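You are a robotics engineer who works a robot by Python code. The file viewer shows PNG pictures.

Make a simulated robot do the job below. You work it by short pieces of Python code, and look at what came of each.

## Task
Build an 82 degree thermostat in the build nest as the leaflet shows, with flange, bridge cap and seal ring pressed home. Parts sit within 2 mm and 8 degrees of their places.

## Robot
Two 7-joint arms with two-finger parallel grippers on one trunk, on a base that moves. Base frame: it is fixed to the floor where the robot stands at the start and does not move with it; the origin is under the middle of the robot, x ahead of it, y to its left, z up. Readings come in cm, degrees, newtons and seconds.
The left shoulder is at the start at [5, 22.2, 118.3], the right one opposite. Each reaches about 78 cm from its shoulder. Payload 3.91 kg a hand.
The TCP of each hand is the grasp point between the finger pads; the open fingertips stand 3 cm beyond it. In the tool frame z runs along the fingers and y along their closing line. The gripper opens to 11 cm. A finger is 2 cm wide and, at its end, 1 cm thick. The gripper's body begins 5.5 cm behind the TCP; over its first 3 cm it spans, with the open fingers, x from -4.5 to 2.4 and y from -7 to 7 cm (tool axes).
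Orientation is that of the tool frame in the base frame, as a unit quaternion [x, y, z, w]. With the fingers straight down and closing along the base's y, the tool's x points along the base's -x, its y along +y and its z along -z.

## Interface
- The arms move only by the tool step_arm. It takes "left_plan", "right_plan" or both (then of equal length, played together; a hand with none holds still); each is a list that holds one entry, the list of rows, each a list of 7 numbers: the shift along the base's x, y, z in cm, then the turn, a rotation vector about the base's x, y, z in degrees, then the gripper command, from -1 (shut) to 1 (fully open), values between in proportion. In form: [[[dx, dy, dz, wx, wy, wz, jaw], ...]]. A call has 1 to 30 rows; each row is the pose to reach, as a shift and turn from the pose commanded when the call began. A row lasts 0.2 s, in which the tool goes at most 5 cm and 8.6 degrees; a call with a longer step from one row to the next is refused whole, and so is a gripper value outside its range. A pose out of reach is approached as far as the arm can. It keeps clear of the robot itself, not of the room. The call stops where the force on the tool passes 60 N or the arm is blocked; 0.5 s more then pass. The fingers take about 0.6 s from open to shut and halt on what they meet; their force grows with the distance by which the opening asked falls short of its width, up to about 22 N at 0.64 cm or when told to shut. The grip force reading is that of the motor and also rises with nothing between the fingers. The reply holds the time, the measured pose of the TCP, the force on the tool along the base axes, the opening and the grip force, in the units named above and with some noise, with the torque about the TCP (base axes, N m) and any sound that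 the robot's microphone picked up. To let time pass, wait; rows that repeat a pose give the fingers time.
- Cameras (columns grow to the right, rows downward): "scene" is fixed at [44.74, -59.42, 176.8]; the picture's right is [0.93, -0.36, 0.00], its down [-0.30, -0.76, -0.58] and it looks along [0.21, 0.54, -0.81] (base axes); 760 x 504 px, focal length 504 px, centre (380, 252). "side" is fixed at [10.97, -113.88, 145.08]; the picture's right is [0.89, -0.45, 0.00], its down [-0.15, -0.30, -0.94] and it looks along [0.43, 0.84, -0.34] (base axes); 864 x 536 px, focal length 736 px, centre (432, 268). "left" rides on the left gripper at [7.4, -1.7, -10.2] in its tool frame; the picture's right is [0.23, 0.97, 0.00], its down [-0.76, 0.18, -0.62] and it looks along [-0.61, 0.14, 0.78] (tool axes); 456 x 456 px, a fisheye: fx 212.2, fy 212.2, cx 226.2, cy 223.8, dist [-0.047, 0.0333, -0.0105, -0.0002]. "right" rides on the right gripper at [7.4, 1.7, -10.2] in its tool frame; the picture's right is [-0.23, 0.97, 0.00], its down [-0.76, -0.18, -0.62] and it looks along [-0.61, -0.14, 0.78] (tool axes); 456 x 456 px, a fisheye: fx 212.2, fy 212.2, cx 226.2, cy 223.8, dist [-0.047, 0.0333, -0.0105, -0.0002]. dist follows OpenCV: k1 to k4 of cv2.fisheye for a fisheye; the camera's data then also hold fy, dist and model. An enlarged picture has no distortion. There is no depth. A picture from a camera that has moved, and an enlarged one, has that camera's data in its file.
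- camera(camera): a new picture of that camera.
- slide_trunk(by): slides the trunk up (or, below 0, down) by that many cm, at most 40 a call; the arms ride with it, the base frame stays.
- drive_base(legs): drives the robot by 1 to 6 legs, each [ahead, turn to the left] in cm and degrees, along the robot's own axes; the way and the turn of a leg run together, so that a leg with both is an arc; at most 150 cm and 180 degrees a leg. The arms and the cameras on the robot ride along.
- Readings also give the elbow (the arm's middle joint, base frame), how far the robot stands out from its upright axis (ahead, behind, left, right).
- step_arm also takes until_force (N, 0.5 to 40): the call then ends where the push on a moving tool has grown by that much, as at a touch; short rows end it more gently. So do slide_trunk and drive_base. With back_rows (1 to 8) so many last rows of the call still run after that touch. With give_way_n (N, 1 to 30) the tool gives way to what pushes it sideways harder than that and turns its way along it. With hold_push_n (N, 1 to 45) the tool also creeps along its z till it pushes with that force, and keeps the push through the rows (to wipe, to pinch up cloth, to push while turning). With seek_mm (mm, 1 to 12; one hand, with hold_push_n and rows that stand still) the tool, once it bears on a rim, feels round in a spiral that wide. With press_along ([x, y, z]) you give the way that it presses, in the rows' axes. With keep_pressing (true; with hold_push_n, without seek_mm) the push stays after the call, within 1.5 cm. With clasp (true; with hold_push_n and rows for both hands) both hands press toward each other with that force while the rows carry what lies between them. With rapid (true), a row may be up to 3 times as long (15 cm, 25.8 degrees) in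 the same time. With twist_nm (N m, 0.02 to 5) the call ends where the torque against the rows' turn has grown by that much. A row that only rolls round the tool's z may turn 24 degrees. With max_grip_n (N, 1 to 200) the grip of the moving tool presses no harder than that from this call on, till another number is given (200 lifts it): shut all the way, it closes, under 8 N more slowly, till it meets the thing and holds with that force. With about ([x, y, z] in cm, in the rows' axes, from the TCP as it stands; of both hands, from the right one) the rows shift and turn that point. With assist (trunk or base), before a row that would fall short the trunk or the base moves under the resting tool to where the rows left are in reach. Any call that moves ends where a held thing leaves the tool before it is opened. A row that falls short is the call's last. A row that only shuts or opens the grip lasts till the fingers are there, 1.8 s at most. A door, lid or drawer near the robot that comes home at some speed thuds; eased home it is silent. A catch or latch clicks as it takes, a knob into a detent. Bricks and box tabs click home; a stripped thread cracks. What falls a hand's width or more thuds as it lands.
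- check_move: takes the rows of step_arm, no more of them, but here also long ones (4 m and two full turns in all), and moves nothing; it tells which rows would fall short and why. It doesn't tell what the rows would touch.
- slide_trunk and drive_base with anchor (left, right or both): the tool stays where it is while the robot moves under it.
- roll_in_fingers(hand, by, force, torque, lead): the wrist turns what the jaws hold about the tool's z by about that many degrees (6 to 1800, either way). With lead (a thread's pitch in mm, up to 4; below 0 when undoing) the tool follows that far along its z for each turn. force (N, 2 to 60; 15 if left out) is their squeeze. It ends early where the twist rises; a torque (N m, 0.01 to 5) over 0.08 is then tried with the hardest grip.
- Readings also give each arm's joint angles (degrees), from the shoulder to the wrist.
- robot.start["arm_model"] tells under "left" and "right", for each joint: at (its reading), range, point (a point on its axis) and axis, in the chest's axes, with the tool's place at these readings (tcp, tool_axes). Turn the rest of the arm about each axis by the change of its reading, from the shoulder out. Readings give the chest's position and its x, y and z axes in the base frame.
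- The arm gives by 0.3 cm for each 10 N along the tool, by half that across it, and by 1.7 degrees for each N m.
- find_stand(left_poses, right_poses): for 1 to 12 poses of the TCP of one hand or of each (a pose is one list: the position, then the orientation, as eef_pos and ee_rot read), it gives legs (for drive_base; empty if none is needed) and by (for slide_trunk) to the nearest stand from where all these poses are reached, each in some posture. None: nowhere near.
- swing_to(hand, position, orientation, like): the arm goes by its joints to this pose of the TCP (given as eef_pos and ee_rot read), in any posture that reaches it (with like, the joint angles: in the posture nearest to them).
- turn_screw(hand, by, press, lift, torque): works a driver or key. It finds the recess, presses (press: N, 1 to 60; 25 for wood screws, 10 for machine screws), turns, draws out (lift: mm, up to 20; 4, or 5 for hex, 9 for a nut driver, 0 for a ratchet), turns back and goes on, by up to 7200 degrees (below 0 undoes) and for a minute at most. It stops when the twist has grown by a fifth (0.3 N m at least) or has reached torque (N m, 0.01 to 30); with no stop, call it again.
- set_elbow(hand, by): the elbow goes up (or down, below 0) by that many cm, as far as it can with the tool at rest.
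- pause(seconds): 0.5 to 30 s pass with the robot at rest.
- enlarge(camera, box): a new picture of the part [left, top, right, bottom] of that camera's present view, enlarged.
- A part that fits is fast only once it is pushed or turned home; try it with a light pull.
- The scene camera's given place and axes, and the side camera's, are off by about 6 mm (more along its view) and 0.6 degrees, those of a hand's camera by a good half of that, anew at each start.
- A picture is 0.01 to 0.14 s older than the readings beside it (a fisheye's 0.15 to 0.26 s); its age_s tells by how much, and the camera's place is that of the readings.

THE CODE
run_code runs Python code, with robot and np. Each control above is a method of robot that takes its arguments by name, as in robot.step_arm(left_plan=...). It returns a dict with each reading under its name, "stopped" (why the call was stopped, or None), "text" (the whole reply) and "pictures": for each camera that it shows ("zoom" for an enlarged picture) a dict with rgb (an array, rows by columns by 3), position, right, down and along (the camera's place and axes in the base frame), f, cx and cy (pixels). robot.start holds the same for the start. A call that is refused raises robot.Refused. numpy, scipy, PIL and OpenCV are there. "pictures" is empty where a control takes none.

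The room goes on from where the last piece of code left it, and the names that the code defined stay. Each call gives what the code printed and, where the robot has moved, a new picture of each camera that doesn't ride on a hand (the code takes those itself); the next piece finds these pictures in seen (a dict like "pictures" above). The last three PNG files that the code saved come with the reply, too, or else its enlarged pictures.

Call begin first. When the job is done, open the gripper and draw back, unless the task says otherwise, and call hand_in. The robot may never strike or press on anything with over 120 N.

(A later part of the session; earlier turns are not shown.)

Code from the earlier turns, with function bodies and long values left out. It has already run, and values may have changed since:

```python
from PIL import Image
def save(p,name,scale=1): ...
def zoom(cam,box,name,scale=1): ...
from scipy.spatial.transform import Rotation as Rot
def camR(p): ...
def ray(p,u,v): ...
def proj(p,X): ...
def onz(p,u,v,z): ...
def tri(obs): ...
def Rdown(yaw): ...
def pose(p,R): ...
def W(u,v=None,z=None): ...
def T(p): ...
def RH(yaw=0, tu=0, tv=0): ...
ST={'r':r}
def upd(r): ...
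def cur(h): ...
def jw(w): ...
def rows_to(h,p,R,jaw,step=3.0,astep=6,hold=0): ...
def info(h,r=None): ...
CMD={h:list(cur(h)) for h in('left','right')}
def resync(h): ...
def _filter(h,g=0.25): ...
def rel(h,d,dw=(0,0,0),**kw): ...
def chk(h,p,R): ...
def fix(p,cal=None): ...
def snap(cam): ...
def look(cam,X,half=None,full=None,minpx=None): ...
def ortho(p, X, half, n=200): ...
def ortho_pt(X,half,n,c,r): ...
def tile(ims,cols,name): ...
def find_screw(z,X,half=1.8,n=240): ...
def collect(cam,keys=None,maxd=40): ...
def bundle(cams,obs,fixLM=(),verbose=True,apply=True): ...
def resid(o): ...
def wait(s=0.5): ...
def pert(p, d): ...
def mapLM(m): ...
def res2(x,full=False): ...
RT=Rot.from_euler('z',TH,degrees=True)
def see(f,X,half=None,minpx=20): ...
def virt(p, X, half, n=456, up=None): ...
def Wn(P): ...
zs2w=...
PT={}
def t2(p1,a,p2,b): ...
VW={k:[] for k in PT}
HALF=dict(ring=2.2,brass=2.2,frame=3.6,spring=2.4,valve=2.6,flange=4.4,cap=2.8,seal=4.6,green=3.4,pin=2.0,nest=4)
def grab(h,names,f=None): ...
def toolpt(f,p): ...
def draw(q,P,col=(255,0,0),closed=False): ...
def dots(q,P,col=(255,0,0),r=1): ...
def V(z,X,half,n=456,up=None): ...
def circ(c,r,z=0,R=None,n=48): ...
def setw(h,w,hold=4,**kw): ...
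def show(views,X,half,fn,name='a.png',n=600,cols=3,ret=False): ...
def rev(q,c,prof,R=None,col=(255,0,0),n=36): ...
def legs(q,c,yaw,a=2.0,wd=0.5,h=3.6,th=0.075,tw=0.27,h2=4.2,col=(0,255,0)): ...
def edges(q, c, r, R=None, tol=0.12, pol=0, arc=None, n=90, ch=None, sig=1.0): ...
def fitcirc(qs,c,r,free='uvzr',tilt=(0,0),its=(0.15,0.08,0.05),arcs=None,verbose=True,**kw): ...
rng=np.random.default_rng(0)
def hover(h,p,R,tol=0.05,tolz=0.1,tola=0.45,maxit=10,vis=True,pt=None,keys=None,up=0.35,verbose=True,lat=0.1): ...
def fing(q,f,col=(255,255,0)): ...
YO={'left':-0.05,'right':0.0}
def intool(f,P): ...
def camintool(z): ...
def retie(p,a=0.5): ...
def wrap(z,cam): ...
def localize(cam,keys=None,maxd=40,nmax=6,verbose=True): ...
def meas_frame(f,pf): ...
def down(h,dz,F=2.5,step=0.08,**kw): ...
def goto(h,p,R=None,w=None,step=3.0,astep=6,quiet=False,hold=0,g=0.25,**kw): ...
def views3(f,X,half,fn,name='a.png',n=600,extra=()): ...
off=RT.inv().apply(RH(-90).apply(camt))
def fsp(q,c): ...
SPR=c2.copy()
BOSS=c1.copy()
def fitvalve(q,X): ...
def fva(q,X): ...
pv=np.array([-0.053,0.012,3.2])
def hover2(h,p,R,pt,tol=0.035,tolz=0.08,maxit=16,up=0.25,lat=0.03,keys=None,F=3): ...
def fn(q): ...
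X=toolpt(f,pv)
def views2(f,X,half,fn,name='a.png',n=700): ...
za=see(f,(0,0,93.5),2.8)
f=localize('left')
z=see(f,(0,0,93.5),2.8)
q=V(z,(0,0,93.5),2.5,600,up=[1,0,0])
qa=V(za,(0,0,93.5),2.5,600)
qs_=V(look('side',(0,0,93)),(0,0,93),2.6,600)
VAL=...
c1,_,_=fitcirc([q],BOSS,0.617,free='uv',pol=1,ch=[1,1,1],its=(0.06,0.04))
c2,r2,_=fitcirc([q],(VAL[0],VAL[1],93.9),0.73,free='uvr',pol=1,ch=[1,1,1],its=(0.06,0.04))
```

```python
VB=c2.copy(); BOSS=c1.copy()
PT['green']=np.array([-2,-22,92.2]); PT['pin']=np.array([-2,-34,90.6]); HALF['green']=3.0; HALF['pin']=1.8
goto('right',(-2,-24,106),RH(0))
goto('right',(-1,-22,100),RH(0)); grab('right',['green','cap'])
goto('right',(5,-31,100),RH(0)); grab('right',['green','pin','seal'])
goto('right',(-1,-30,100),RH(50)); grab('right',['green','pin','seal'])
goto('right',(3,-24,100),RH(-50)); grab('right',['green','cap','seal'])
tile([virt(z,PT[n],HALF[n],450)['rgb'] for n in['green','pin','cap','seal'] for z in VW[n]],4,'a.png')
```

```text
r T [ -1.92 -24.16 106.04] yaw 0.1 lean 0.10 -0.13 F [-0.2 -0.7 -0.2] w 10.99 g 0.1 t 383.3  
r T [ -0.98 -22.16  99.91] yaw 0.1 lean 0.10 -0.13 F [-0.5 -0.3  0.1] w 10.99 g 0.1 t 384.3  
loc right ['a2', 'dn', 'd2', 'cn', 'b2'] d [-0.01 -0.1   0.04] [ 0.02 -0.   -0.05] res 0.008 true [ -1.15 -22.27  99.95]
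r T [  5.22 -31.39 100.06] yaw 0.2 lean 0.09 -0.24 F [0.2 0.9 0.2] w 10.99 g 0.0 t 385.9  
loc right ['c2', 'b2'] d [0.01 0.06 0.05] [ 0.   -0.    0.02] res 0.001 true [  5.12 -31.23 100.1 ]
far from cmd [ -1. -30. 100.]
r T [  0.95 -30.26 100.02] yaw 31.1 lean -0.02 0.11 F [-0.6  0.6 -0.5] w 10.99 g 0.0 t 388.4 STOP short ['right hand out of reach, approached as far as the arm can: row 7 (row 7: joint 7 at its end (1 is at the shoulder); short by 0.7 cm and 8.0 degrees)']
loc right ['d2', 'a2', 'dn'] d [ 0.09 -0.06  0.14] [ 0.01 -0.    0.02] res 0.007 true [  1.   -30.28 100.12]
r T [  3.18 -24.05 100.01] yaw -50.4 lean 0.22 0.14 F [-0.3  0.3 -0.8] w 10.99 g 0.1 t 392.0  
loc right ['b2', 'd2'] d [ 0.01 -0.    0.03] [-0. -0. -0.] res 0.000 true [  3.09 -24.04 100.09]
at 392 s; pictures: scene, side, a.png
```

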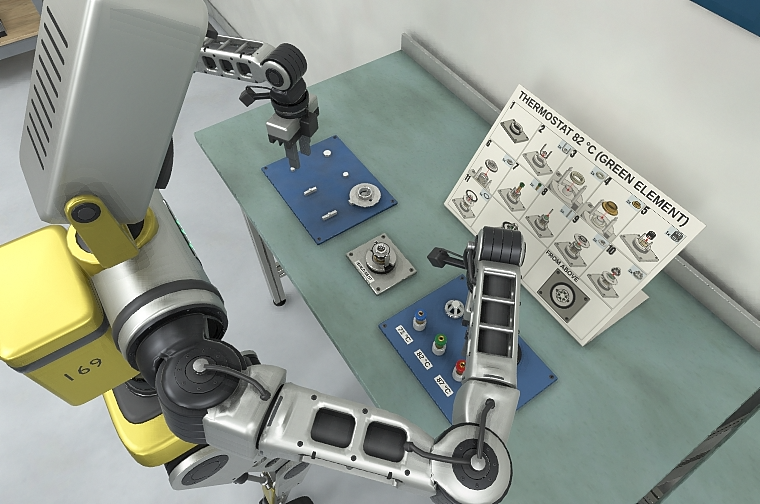

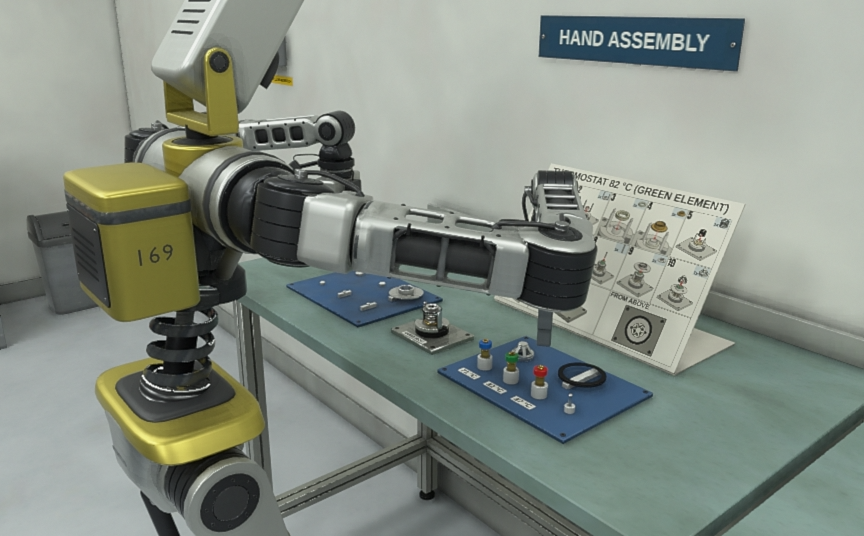

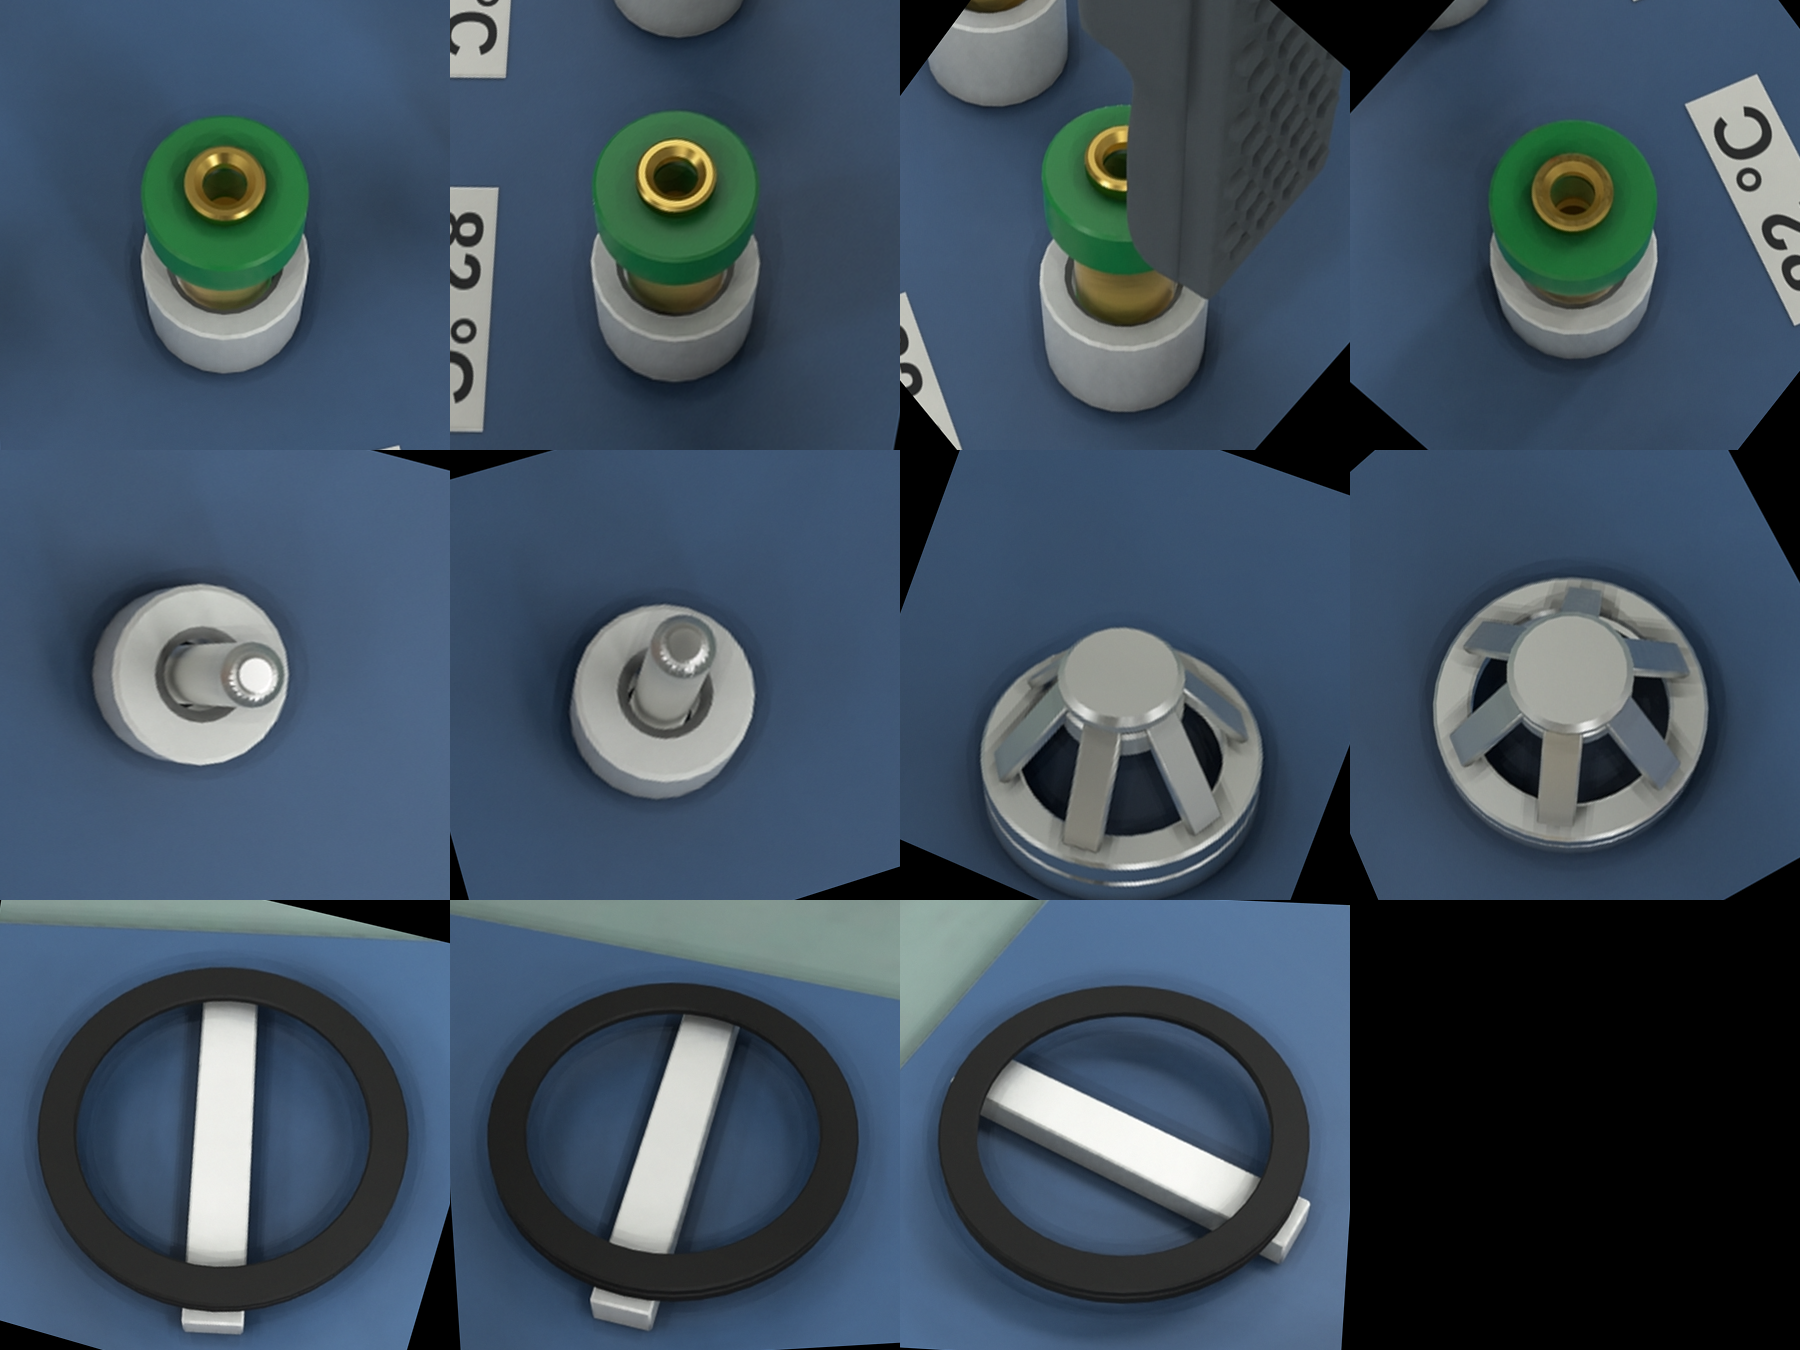

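```python
goto('right',(4,-35.5,100),RH(-90),w=0.4)
goto('right',(4,-35.5,93),RH(-90),step=1.2)
r=down('right',1.8,F=2.5,step=0.1)
f=localize('right')
z=see(f,toolpt(f,[0,0,2.6]),2.4); q=V(z,toolpt(f,[0,0,2.6]),2.2,600); fing(q,f); ims=[q['vis']]
for cam in('side','scene'):
    q=V(look(cam,toolpt(f,[0,0,2.6])),toolpt(f,[0,0,2.6]),2.6,600); fing(q,f); ims.append(q['vis'])
tile(ims,3,'a.png')
qg=[V(z,[-2,-22,93.3],1.6,450) for z in VW['green']]
GC,rg,tg=fitcirc(qg,[-2,-22,93.43],1.05,free='uvzr',pol=-1,ch=[-0.5,1,-0.7],its=(0.15,0.08,0.04),arcs=[[(0,180)]]*4)
GN,rn,tn=fitcirc([qg[i] for i in(0,1,3)],[GC[0],GC[1],93.68],0.5,free='uvzr',pol=-1,ch=[1,0,0],its=(0.1,0.06,0.03),arcs=[[(0,180)]]*3)
q=V(zs2w,[-2,-22,91.5],3,900); rev(q,GC,[(rg,0),(rg,-0.9),(0.68,-1.3)]); rev(q,GN,[(rn,0)]); rev(q,(-2,-22,88.88),[(1.2,0),(1.2,2)],col=(255,255,0))
A=np.zeros((900,1800,3),np.uint8); A[:,900:]=q['vis']
for i,x in enumerate(qg): A[i//2*450:i//2*450+450,i%2*450:i%2*450+450]=x['vis']
Image.fromarray(A).save('b.png')
```

```text
r T [  4.   -35.57 100.04] yaw -89.9 lean 0.18 0.14 F [-0.9 -0.3  1. ] w 0.37 g 0.0 t 394.3  
r T [  4.   -35.41  92.88] yaw -89.8 lean 0.07 -0.09 F [-0.6 -0.3 -0.4] w 0.37 g 0.0 t 395.9  
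down: stopped  
r T [  4.05 -35.47  91.8 ] yaw -89.8 lean 0.07 -0.09 F [0.  0.1 0.2] w 0.37 g 0.1 t 399.8  
loc right ['c2', 'd2'] d [-0.03  0.07  0.02] [ 0.   -0.   -0.02] res 0.001 true [  3.97 -35.44  91.85]
circle [ -1.992 -21.984  93.435] r 1.049 tilt 0.0 0.0 n 162 med 0.008
circle [ -1.996 -21.987  93.766] r 0.470 tilt 0.0 0.0 n 115 med 0.005
at 400 s; pictures: scene, side, a.png, b.png
```

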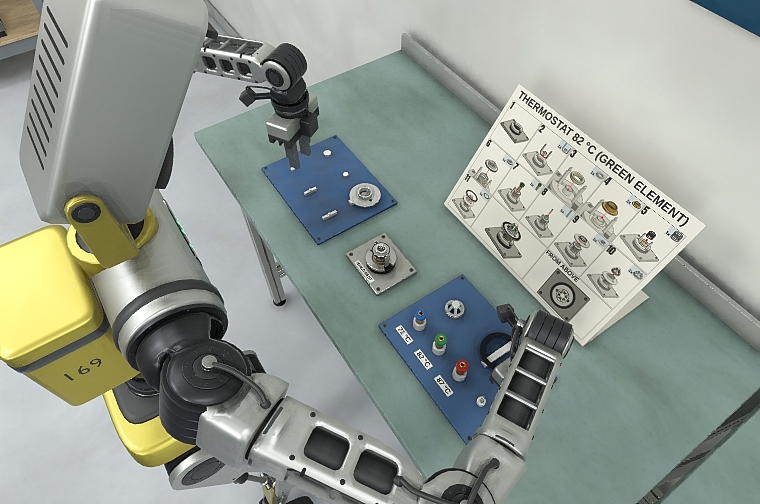

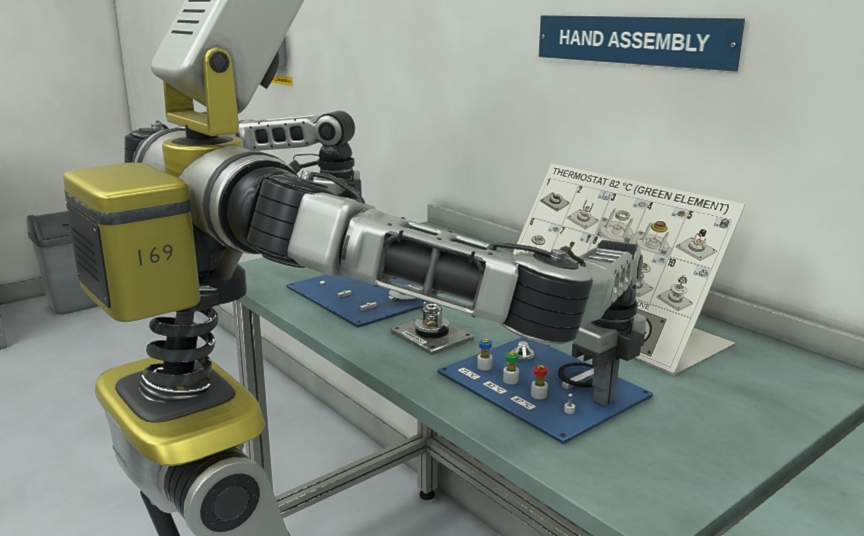

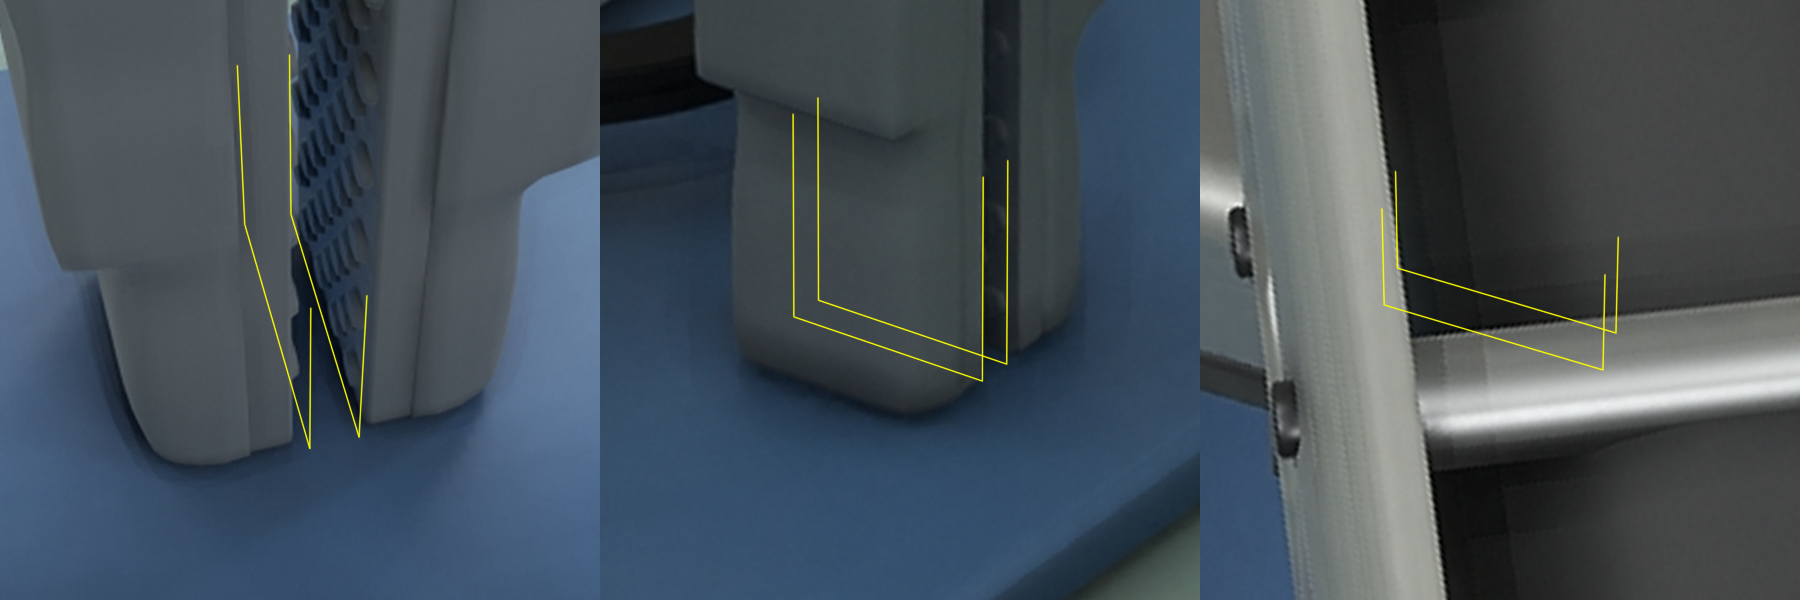

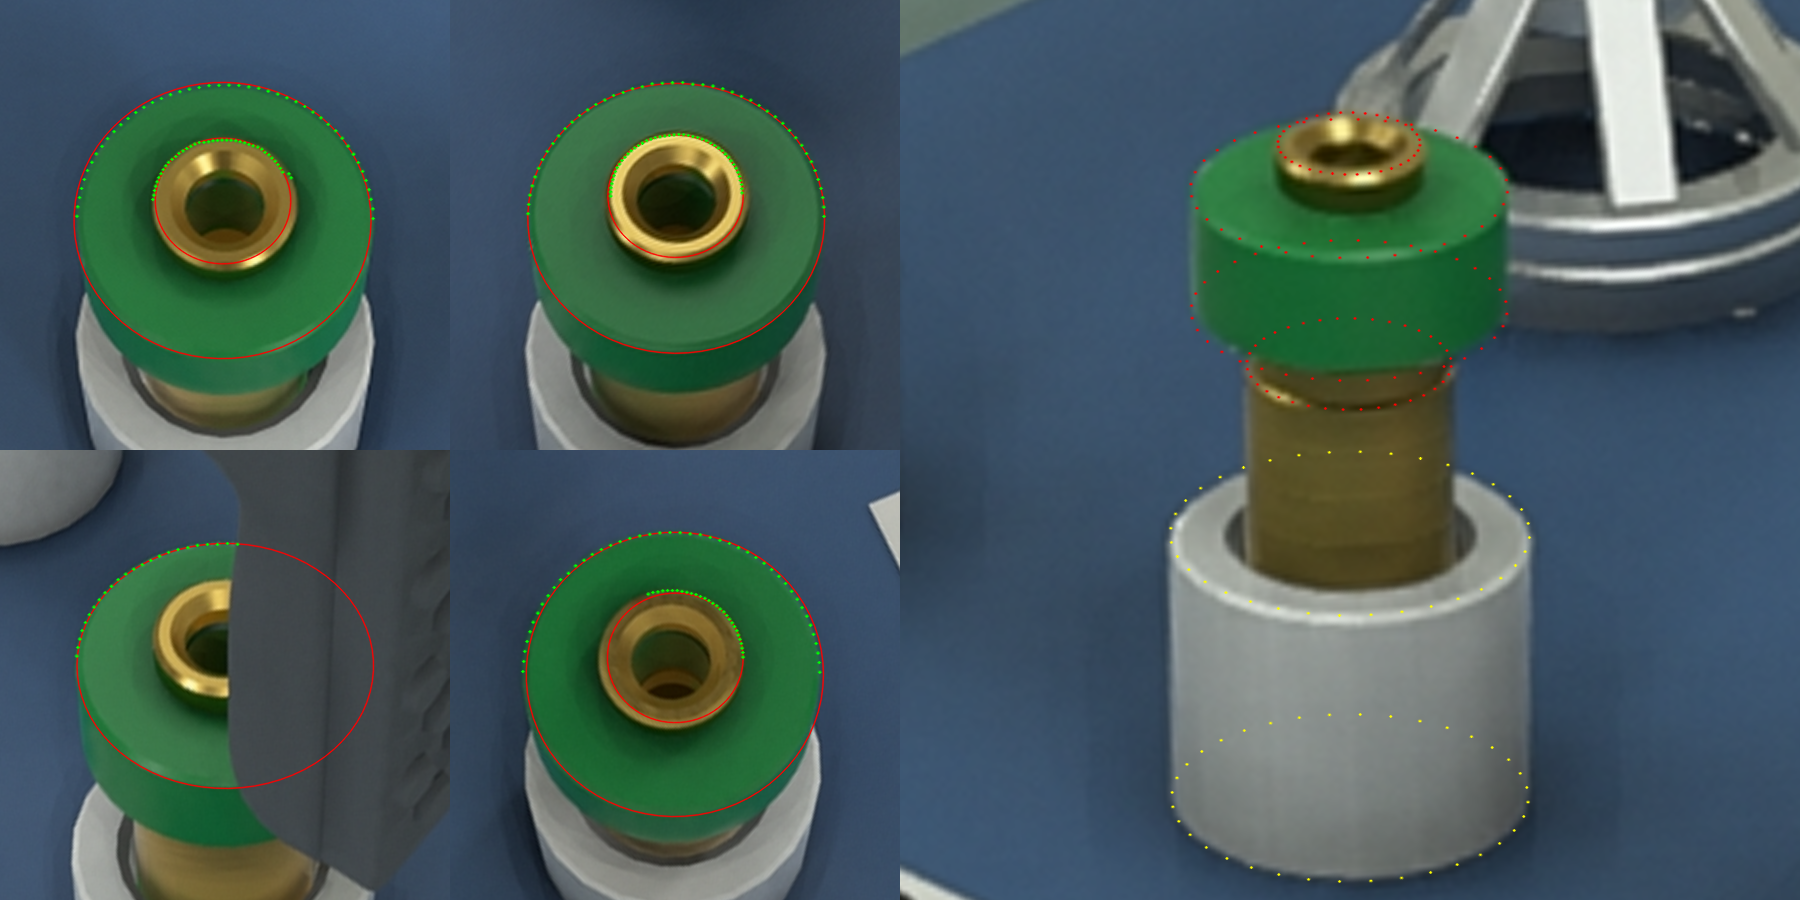

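```python
YO['right']=0.03
rel('right',(0,0,8.5),step=1.5,w=3.3)
GC=np.array([-1.995,-21.99,93.44])
goto('right',(GC[0],GC[1],100),RH(-90))
goto('right',(GC[0],GC[1],96.1),RH(-90),step=0.6,until_force=3)
f=hover('right',GC,RH(-90),pt=(0,YO['right'],2.22),tol=0.05,tolz=0.1,tola=0.3,maxit=16); print(f['n'])
def fgr(q,X,col=(255,0,0),R=None): rev(q,X,[(1.05,0),(1.05,-0.82),(0.5,0.28),(0.68,-2.6),(0.55,-4.55)],R=R,col=col)
def fitg(q,X,arc=[(20,160)]): return fitcirc([q],X,1.05,free='uv',pol=-1,ch=[-0.5,1,-0.7],its=(0.12,0.06,0.04),arcs=[arc])[0]
setw('right',0,hold=6,max_grip_n=15)
f=localize('right'); z=see(f,GC,2.4); q=V(z,GC-[0,0,0.6],2.2,600); c1=fitg(q,GC,[(45,135)]); pg=intool(f,c1); print(pg); fgr(q,c1,(255,255,0)); ims=[q['vis']]
q=V(look('side',GC),GC-[0,0,1.5],3.2,600); fgr(q,c1); ims.append(q['vis']); tile(ims,2,'a.png')
```

```text
r T [  4.   -35.55 100.43] yaw -89.8 lean 0.00 0.00 F [0.5 0.1 0.4] w 3.32 g 0.1 t 401.8  
r T [ -1.99 -22.25 100.09] yaw -89.8 lean 0.00 0.00 F [0.4 0.8 0.1] w 3.32 g 0.0 t 403.3  
r T [ -1.87 -21.86  95.95] yaw -90.2 lean 0.00 0.00 F [ 0.1 -0.7  0.6] w 3.32 g 0.0 t 405.2  
hover right tries 6 err [ 0.002 -0.041  0.023] rot [ 0.02  0.14 -0.22] d [-0.03 -0.01  0.01]
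r T [ -1.99 -22.01  95.66] yaw -90.2 lean -0.14 0.18 F [-0.2 -0.1  0.3] w 3.32 g 0.1 t 415.2  
1
r T [ -2.   -22.01  95.66] yaw -90.2 lean -0.14 0.18 F [-0.   0.1  0. ] w 1.98 g 13.5 t 417.4  
loc right ['a2'] d [-0.02 -0.02  0.01] [-0.    0.    0.01] res 0.000 true [ -2.02 -22.04  95.69]
circle [ -1.993 -21.984  93.44 ] r 1.050 tilt 0.0 0.0 n 21 med 0.001
[0.057 0.034 2.246]
at 418 s; pictures: scene, side, a.png
```

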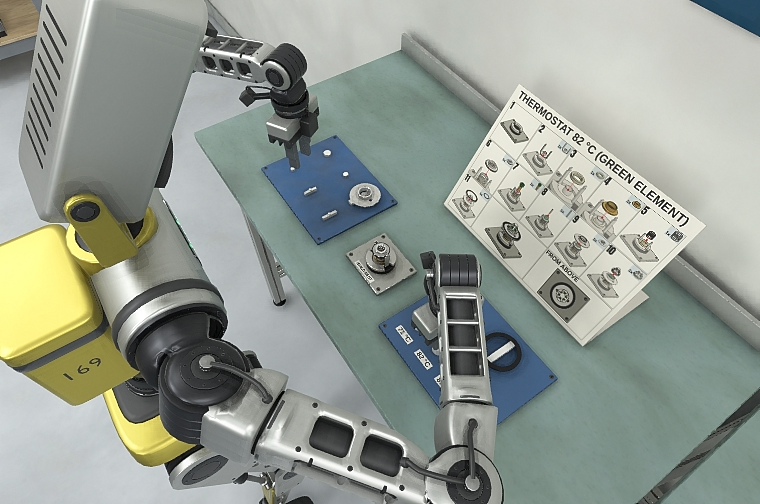

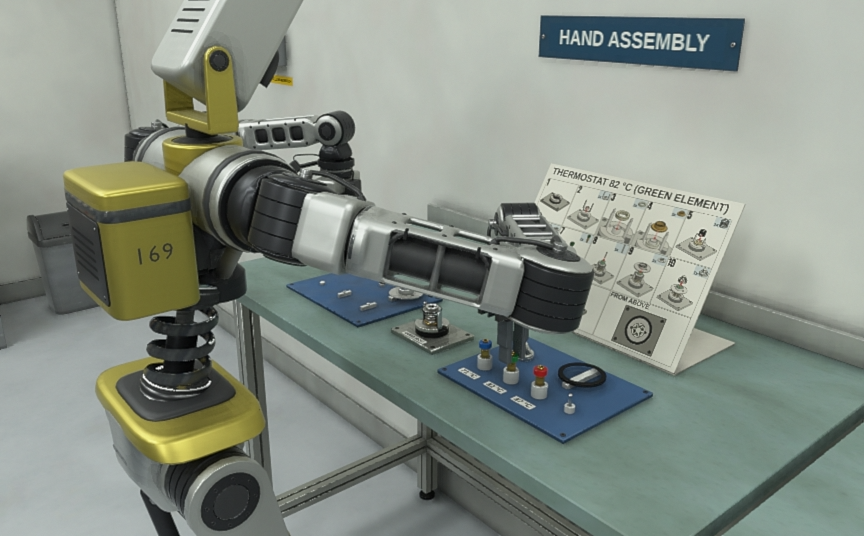

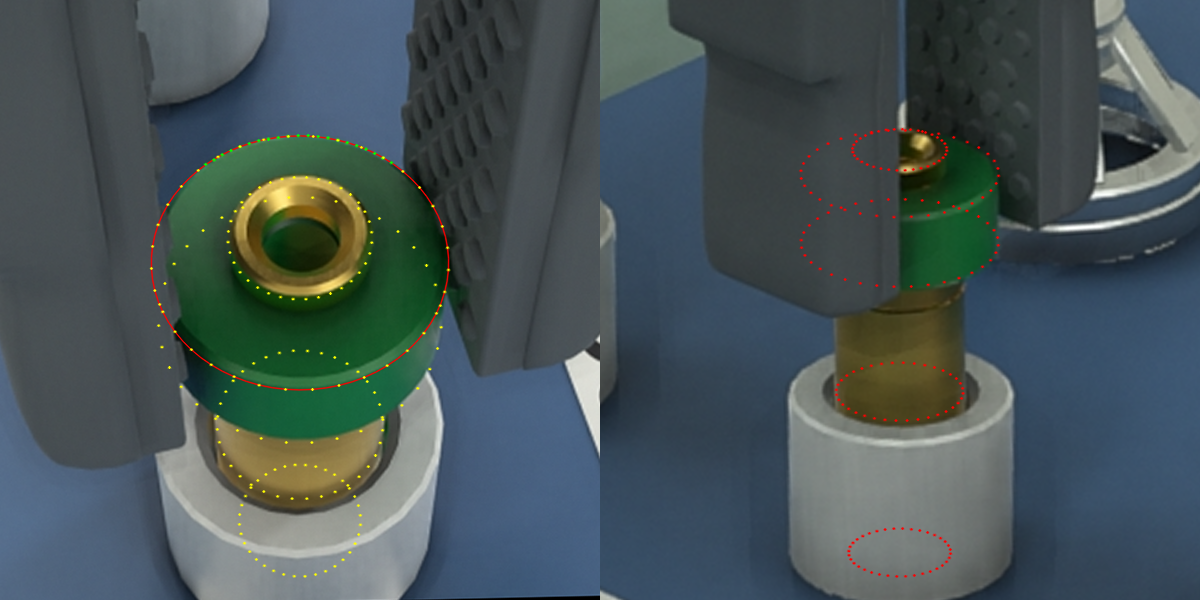

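```python
rel('right',(0,0,2.4),step=0.15,until_force=6)
rel('right',(0,0,4),step=1)
goto('right',(-1,-9,102),RH(-90),step=2)
GV=[]
for yaw in(-129,-39):
    goto('right',(-1,-9,98),RH(yaw),step=1.5)
    f=localize('right'); X=toolpt(f,pg); GV.append((f,see(f,X-[0,0,2],2.8),look('side',X-[0,0,2.2])))
ims=[]
for f,z,zs in GV:
    X=toolpt(f,pg); Rg=RT.inv()*f['true'][1]*Rot.from_quat([0,1,0,0])
    q=V(zs,X-[0,0,2.2],3.0,600); fgr(q,X,R=Rg); ims.append(q['vis'])
q=V(z,X-[0,0,2],2.4,600); c1=fitg(q,X,[(45,135)]); print(intool(f,c1)); fgr(q,X,R=Rg); ims.append(q['vis'])
tile(ims,3,'a.png')
```

```text
r T [ -1.96 -22.14  98.01] yaw -90.2 lean -0.14 0.18 F [ 0.2 -1.2 -0.1] w 1.98 g 13.1 t 421.4  
r T [ -1.95 -21.97 102.01] yaw -90.2 lean -0.14 0.18 F [ 0.3  0.5 -0.3] w 1.98 g 13.1 t 422.7  
r T [ -0.92  -9.02 101.92] yaw -90.2 lean -0.14 0.18 F [-0.2 -0.2 -0.5] w 1.98 g 13.6 t 424.6  
r T [-1.17 -9.01 97.91] yaw -128.6 lean 0.22 0.08 F [-0.6 -0.1 -1.2] w 1.98 g 13.0 t 426.2  
loc right ['cn', 'dn', 'b2', 'an'] d [-0.07  0.01  0.02] [-0.   -0.    0.13] res 0.010 true [-1.11 -8.97 98.06]
r T [-1.02 -8.97 97.97] yaw -38.8 lean 0.10 -0.05 F [-0.1  0.1  0.1] w 1.98 g 13.4 t 430.1  
loc right ['dn', 'cn', 'a2', 'b2'] d [-0.03  0.04  0.02] [-0.   -0.01  0.04] res 0.005 true [-1.07 -8.97 98.13]
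circle [-1.086 -8.922 95.884] r 1.050 tilt 0.0 0.0 n 20 med 0.001
[0.044 0.035 2.246]
at 431 s; pictures: scene, side, a.png
```

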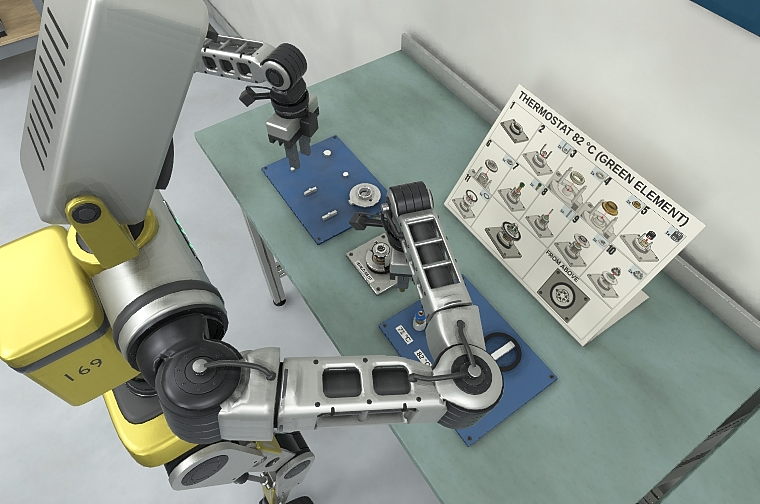

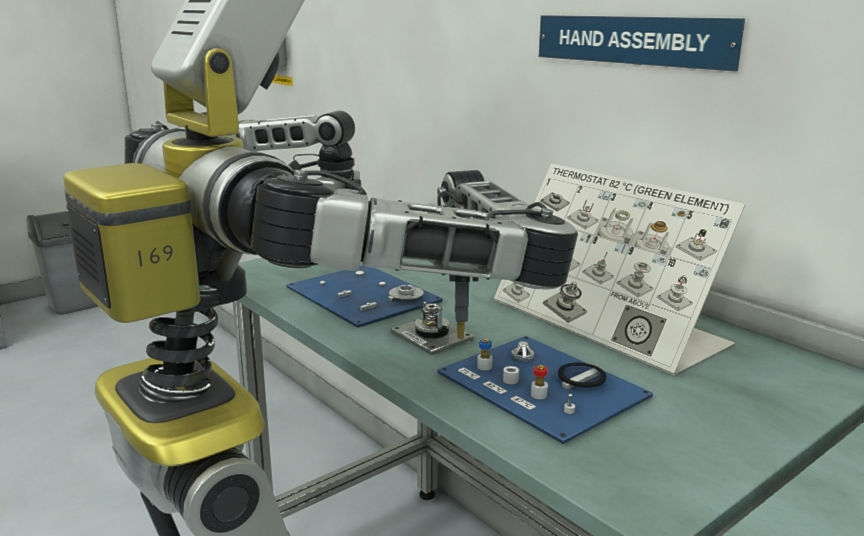

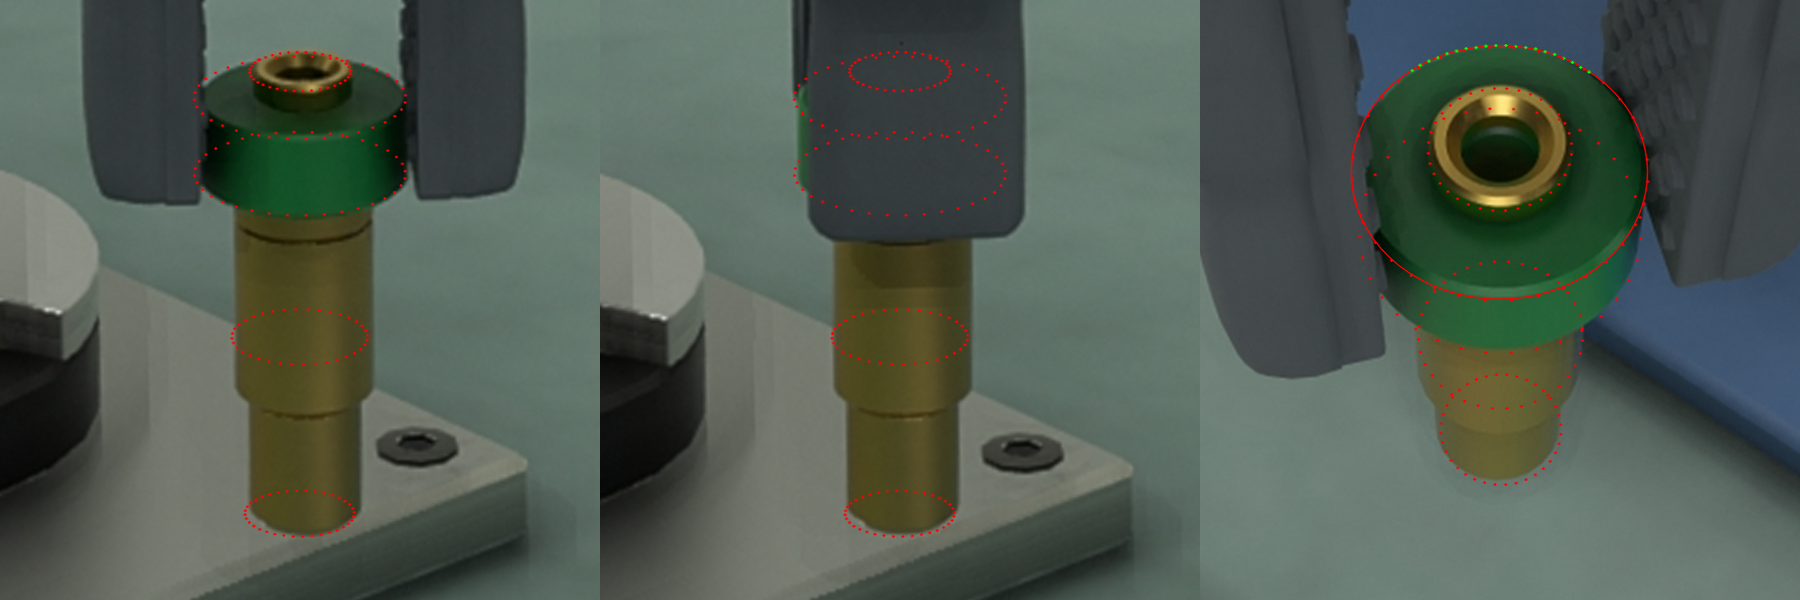

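```python
ptip=np.array([0.045,0.035,6.8]); pg=np.array([0.045,0.035,2.246])
AX=np.array([0.02,-0.005])
goto('right',(-1,-9,102.2),RH(-90),step=1.5)
goto('right',(0,0,102.2),RH(-90),step=1.5)
f=hover('right',(*AX,94.5),RH(-90),pt=ptip,tol=0.06,tolz=0.15,tola=0.35,maxit=14)
X=toolpt(f,pg)
def fn(q): fgr(q,X); rev(q,VB,[(0.75,0)],col=(0,255,0))
views2(f,X-[0,0,4],2.8,fn)
```

```text
r T [ -1.   -8.9 102.4] yaw -90.1 lean -0.09 -0.07 F [-0.3  0.2 -0.6] w 1.98 g 13.3 t 432.7  
r T [ -0.05  -0.04 102.21] yaw -90.1 lean -0.09 -0.07 F [ 0.4  0.1 -0.1] w 1.98 g 13.7 t 434.4  
hover right tries 1 err [-0.036  0.034  0.057] rot [ 0.06  0.01 -0.01] d [-0.05 -0.04  0.08]
r T [  0.09   0.06 101.26] yaw -90.0 lean -0.09 -0.07 F [-0.2 -0.4 -0.2] w 1.98 g 13.0 t 435.5
at 436 s; pictures: scene, side, a.png
```

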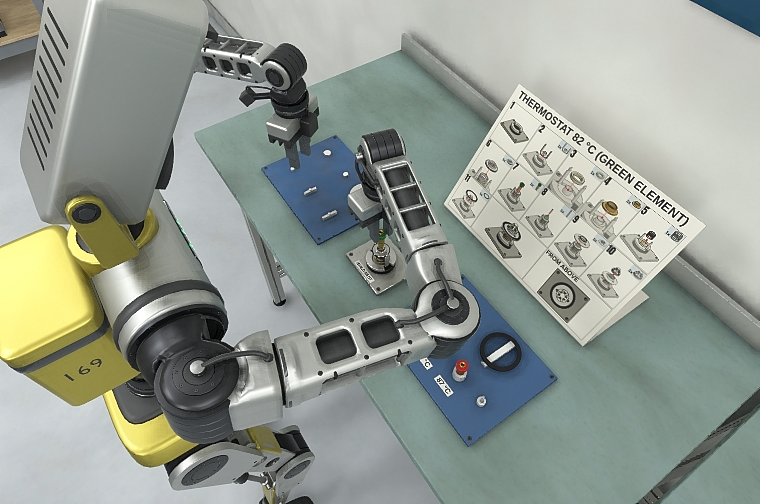

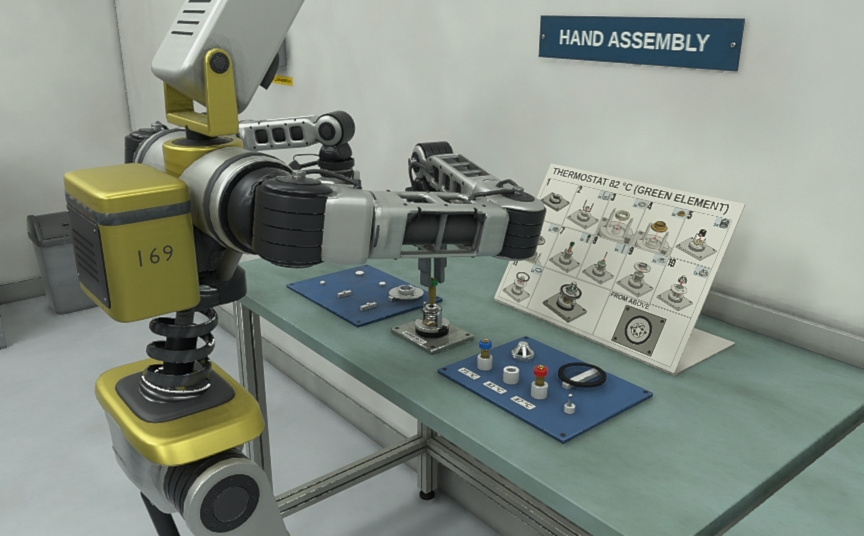

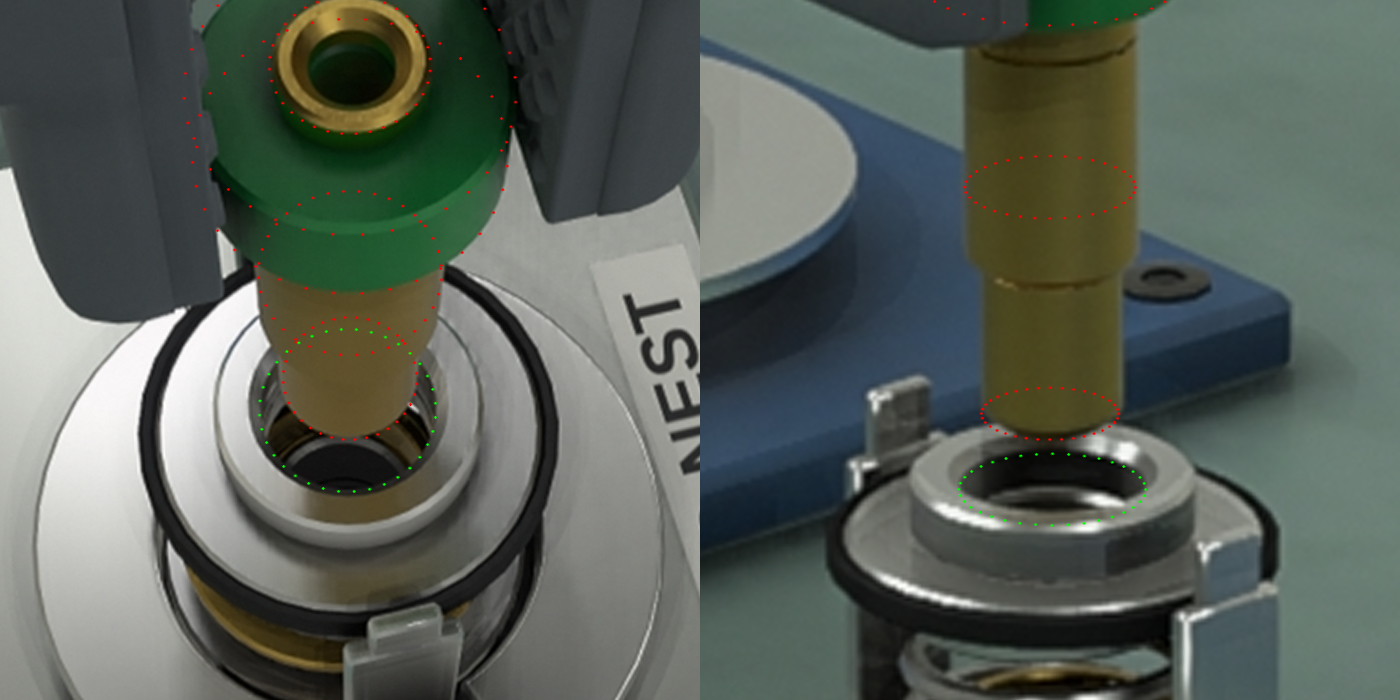

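```python
def servo_down(h,xy,zend,pt,dz=0.25,F=2.5,gain=0.35,step=0.08):
    f=localize(h,nmax=4,verbose=False)
    for i in range(40):
        X=toolpt(f,pt); e=X[:2]-np.array(xy)
        if X[2]<zend+0.06: break
        d=min(dz,X[2]-zend)
        r=rel(h,(-gain*e[0],-gain*e[1],-d),step=step,until_force=F,quiet=True)
        f=localize(h,nmax=4,verbose=False); Fm=RT.inv().apply(ST['r'].get(h+'_mean force',ST['r'][h+'_force']))
        print('   ',toolpt(f,pt).round(3),'F',Fm.round(1),'n',f['n'],'STOP' if r['stopped'] else '',[l for l in r['text'].split('\n') if 'sound' in l or 'click' in l])
        if r['stopped']: return f,True
    return f,False
f,st=servo_down('right',AX,92.85,ptip,dz=0.35)
assert not st
f=hover2('right',(VB[0]*0.7+BOSS[0]*0.3,VB[1]*0.7+BOSS[1]*0.3,92.8),None,ptip,tol=0.04,tolz=0.12)
f,st=servo_down('right',AX,91.75,ptip,dz=0.3)
X=toolpt(f,pg)
views2(f,X-[0,0,3],2.8,fn)
```

```text
[ 0.077 -0.01  94.292] F [ 0.  -0.1 -0.4] n 4  []
    [-0.007  0.032 93.944] F [ 0.1 -0.3 -0.3] n 4  []
    [-0.011  0.049 93.52 ] F [-0.1 -0.3 -0.6] n 4  []
    [-0.016  0.031 93.208] F [ 0.1 -0.2 -0.6] n 4  []
    [ 0.093 -0.023 92.852] F [ 0.3  0.4 -0.4] n 4  []
hover2 tries 2 err [-0.033 -0.009 -0.031] n 4
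r T [ 0.09 -0.11 99.51] yaw -90.0 lean -0.09 -0.07 F [ 0.1 -0.3  0.2] w 1.98 g 13.1 t 448.6  
    [-0.006  0.006 92.481] F [ 0.2 -0.3 -0.4] n 4  []
    [ 0.002 -0.027 92.129] F [-0.2 -0.2 -0.3] n 4  []
    [ 0.001 -0.013 91.92 ] F [-0.4 -0.1 -0.6] n 4  []
    [-0.097 -0.015 91.78 ] F [-0.1 -0.1 -0.2] n 4  []
at 456 s; pictures: scene, side, a.png
```

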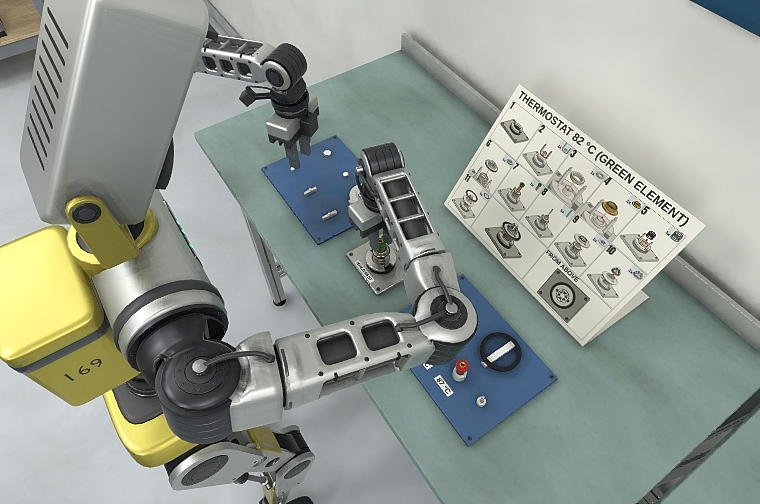

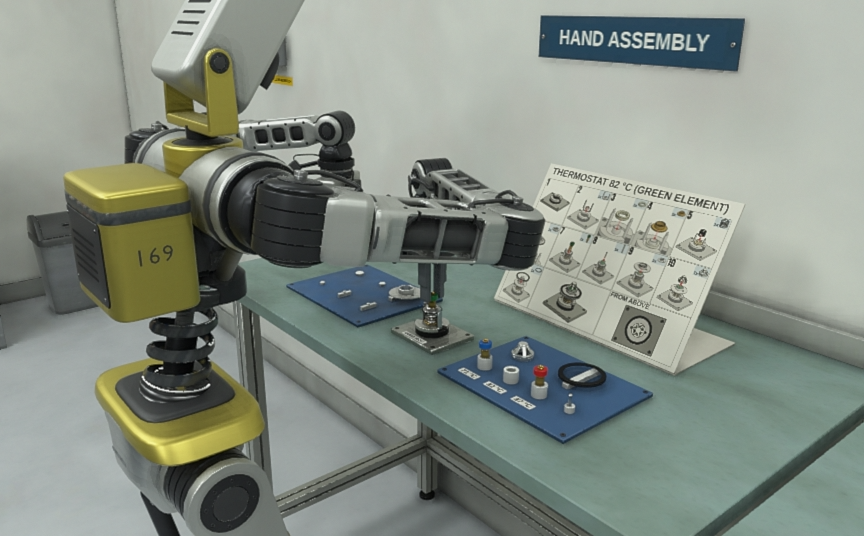

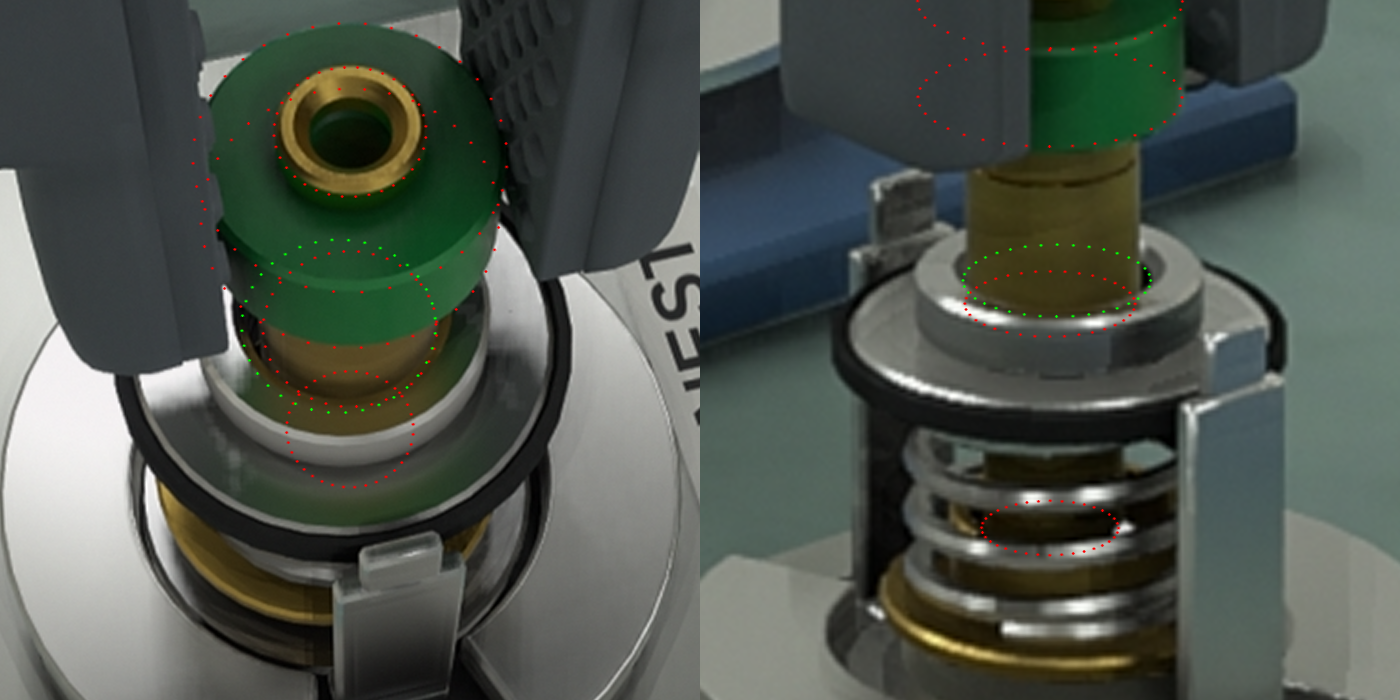

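```python
f=hover2('right',(BOSS[0]-0.005,BOSS[1]+0.01,91.68),None,ptip,tol=0.04,tolz=0.1,up=0.2,lat=0.02)
f,st=servo_down('right',(0.03,-0.02),90.1,ptip,dz=0.3)
X=toolpt(f,pg); print(X)
views2(f,X-[0,0,2],2.8,fn)
```

```text
hover2 tries 1 err [ 0.004  0.036 -0.035] n 4
r T [ 0.14  0.02 98.4 ] yaw -90.0 lean -0.09 -0.07 F [ 0.4 -0.1 -0.6] w 1.98 g 12.9 t 457.4  
    [ 0.042  0.019 91.383] F [-0.2 -0.1 -0.6] n 4  []
    [ 0.112 -0.031 91.091] F [-0.2  0.1 -0.1] n 4  []
    [ 0.026  0.043 90.785] F [ 0.5 -0.2 -0.5] n 4  []
    [-0.013  0.02  90.404] F [-0.1 -0.2 -0.3] n 4  []
    [ 0.019  0.009 90.393] F [-0.   0.  -0.2] n 4 STOP []
[ 0.025  0.006 94.947]
at 466 s; pictures: scene, side, a.png
```

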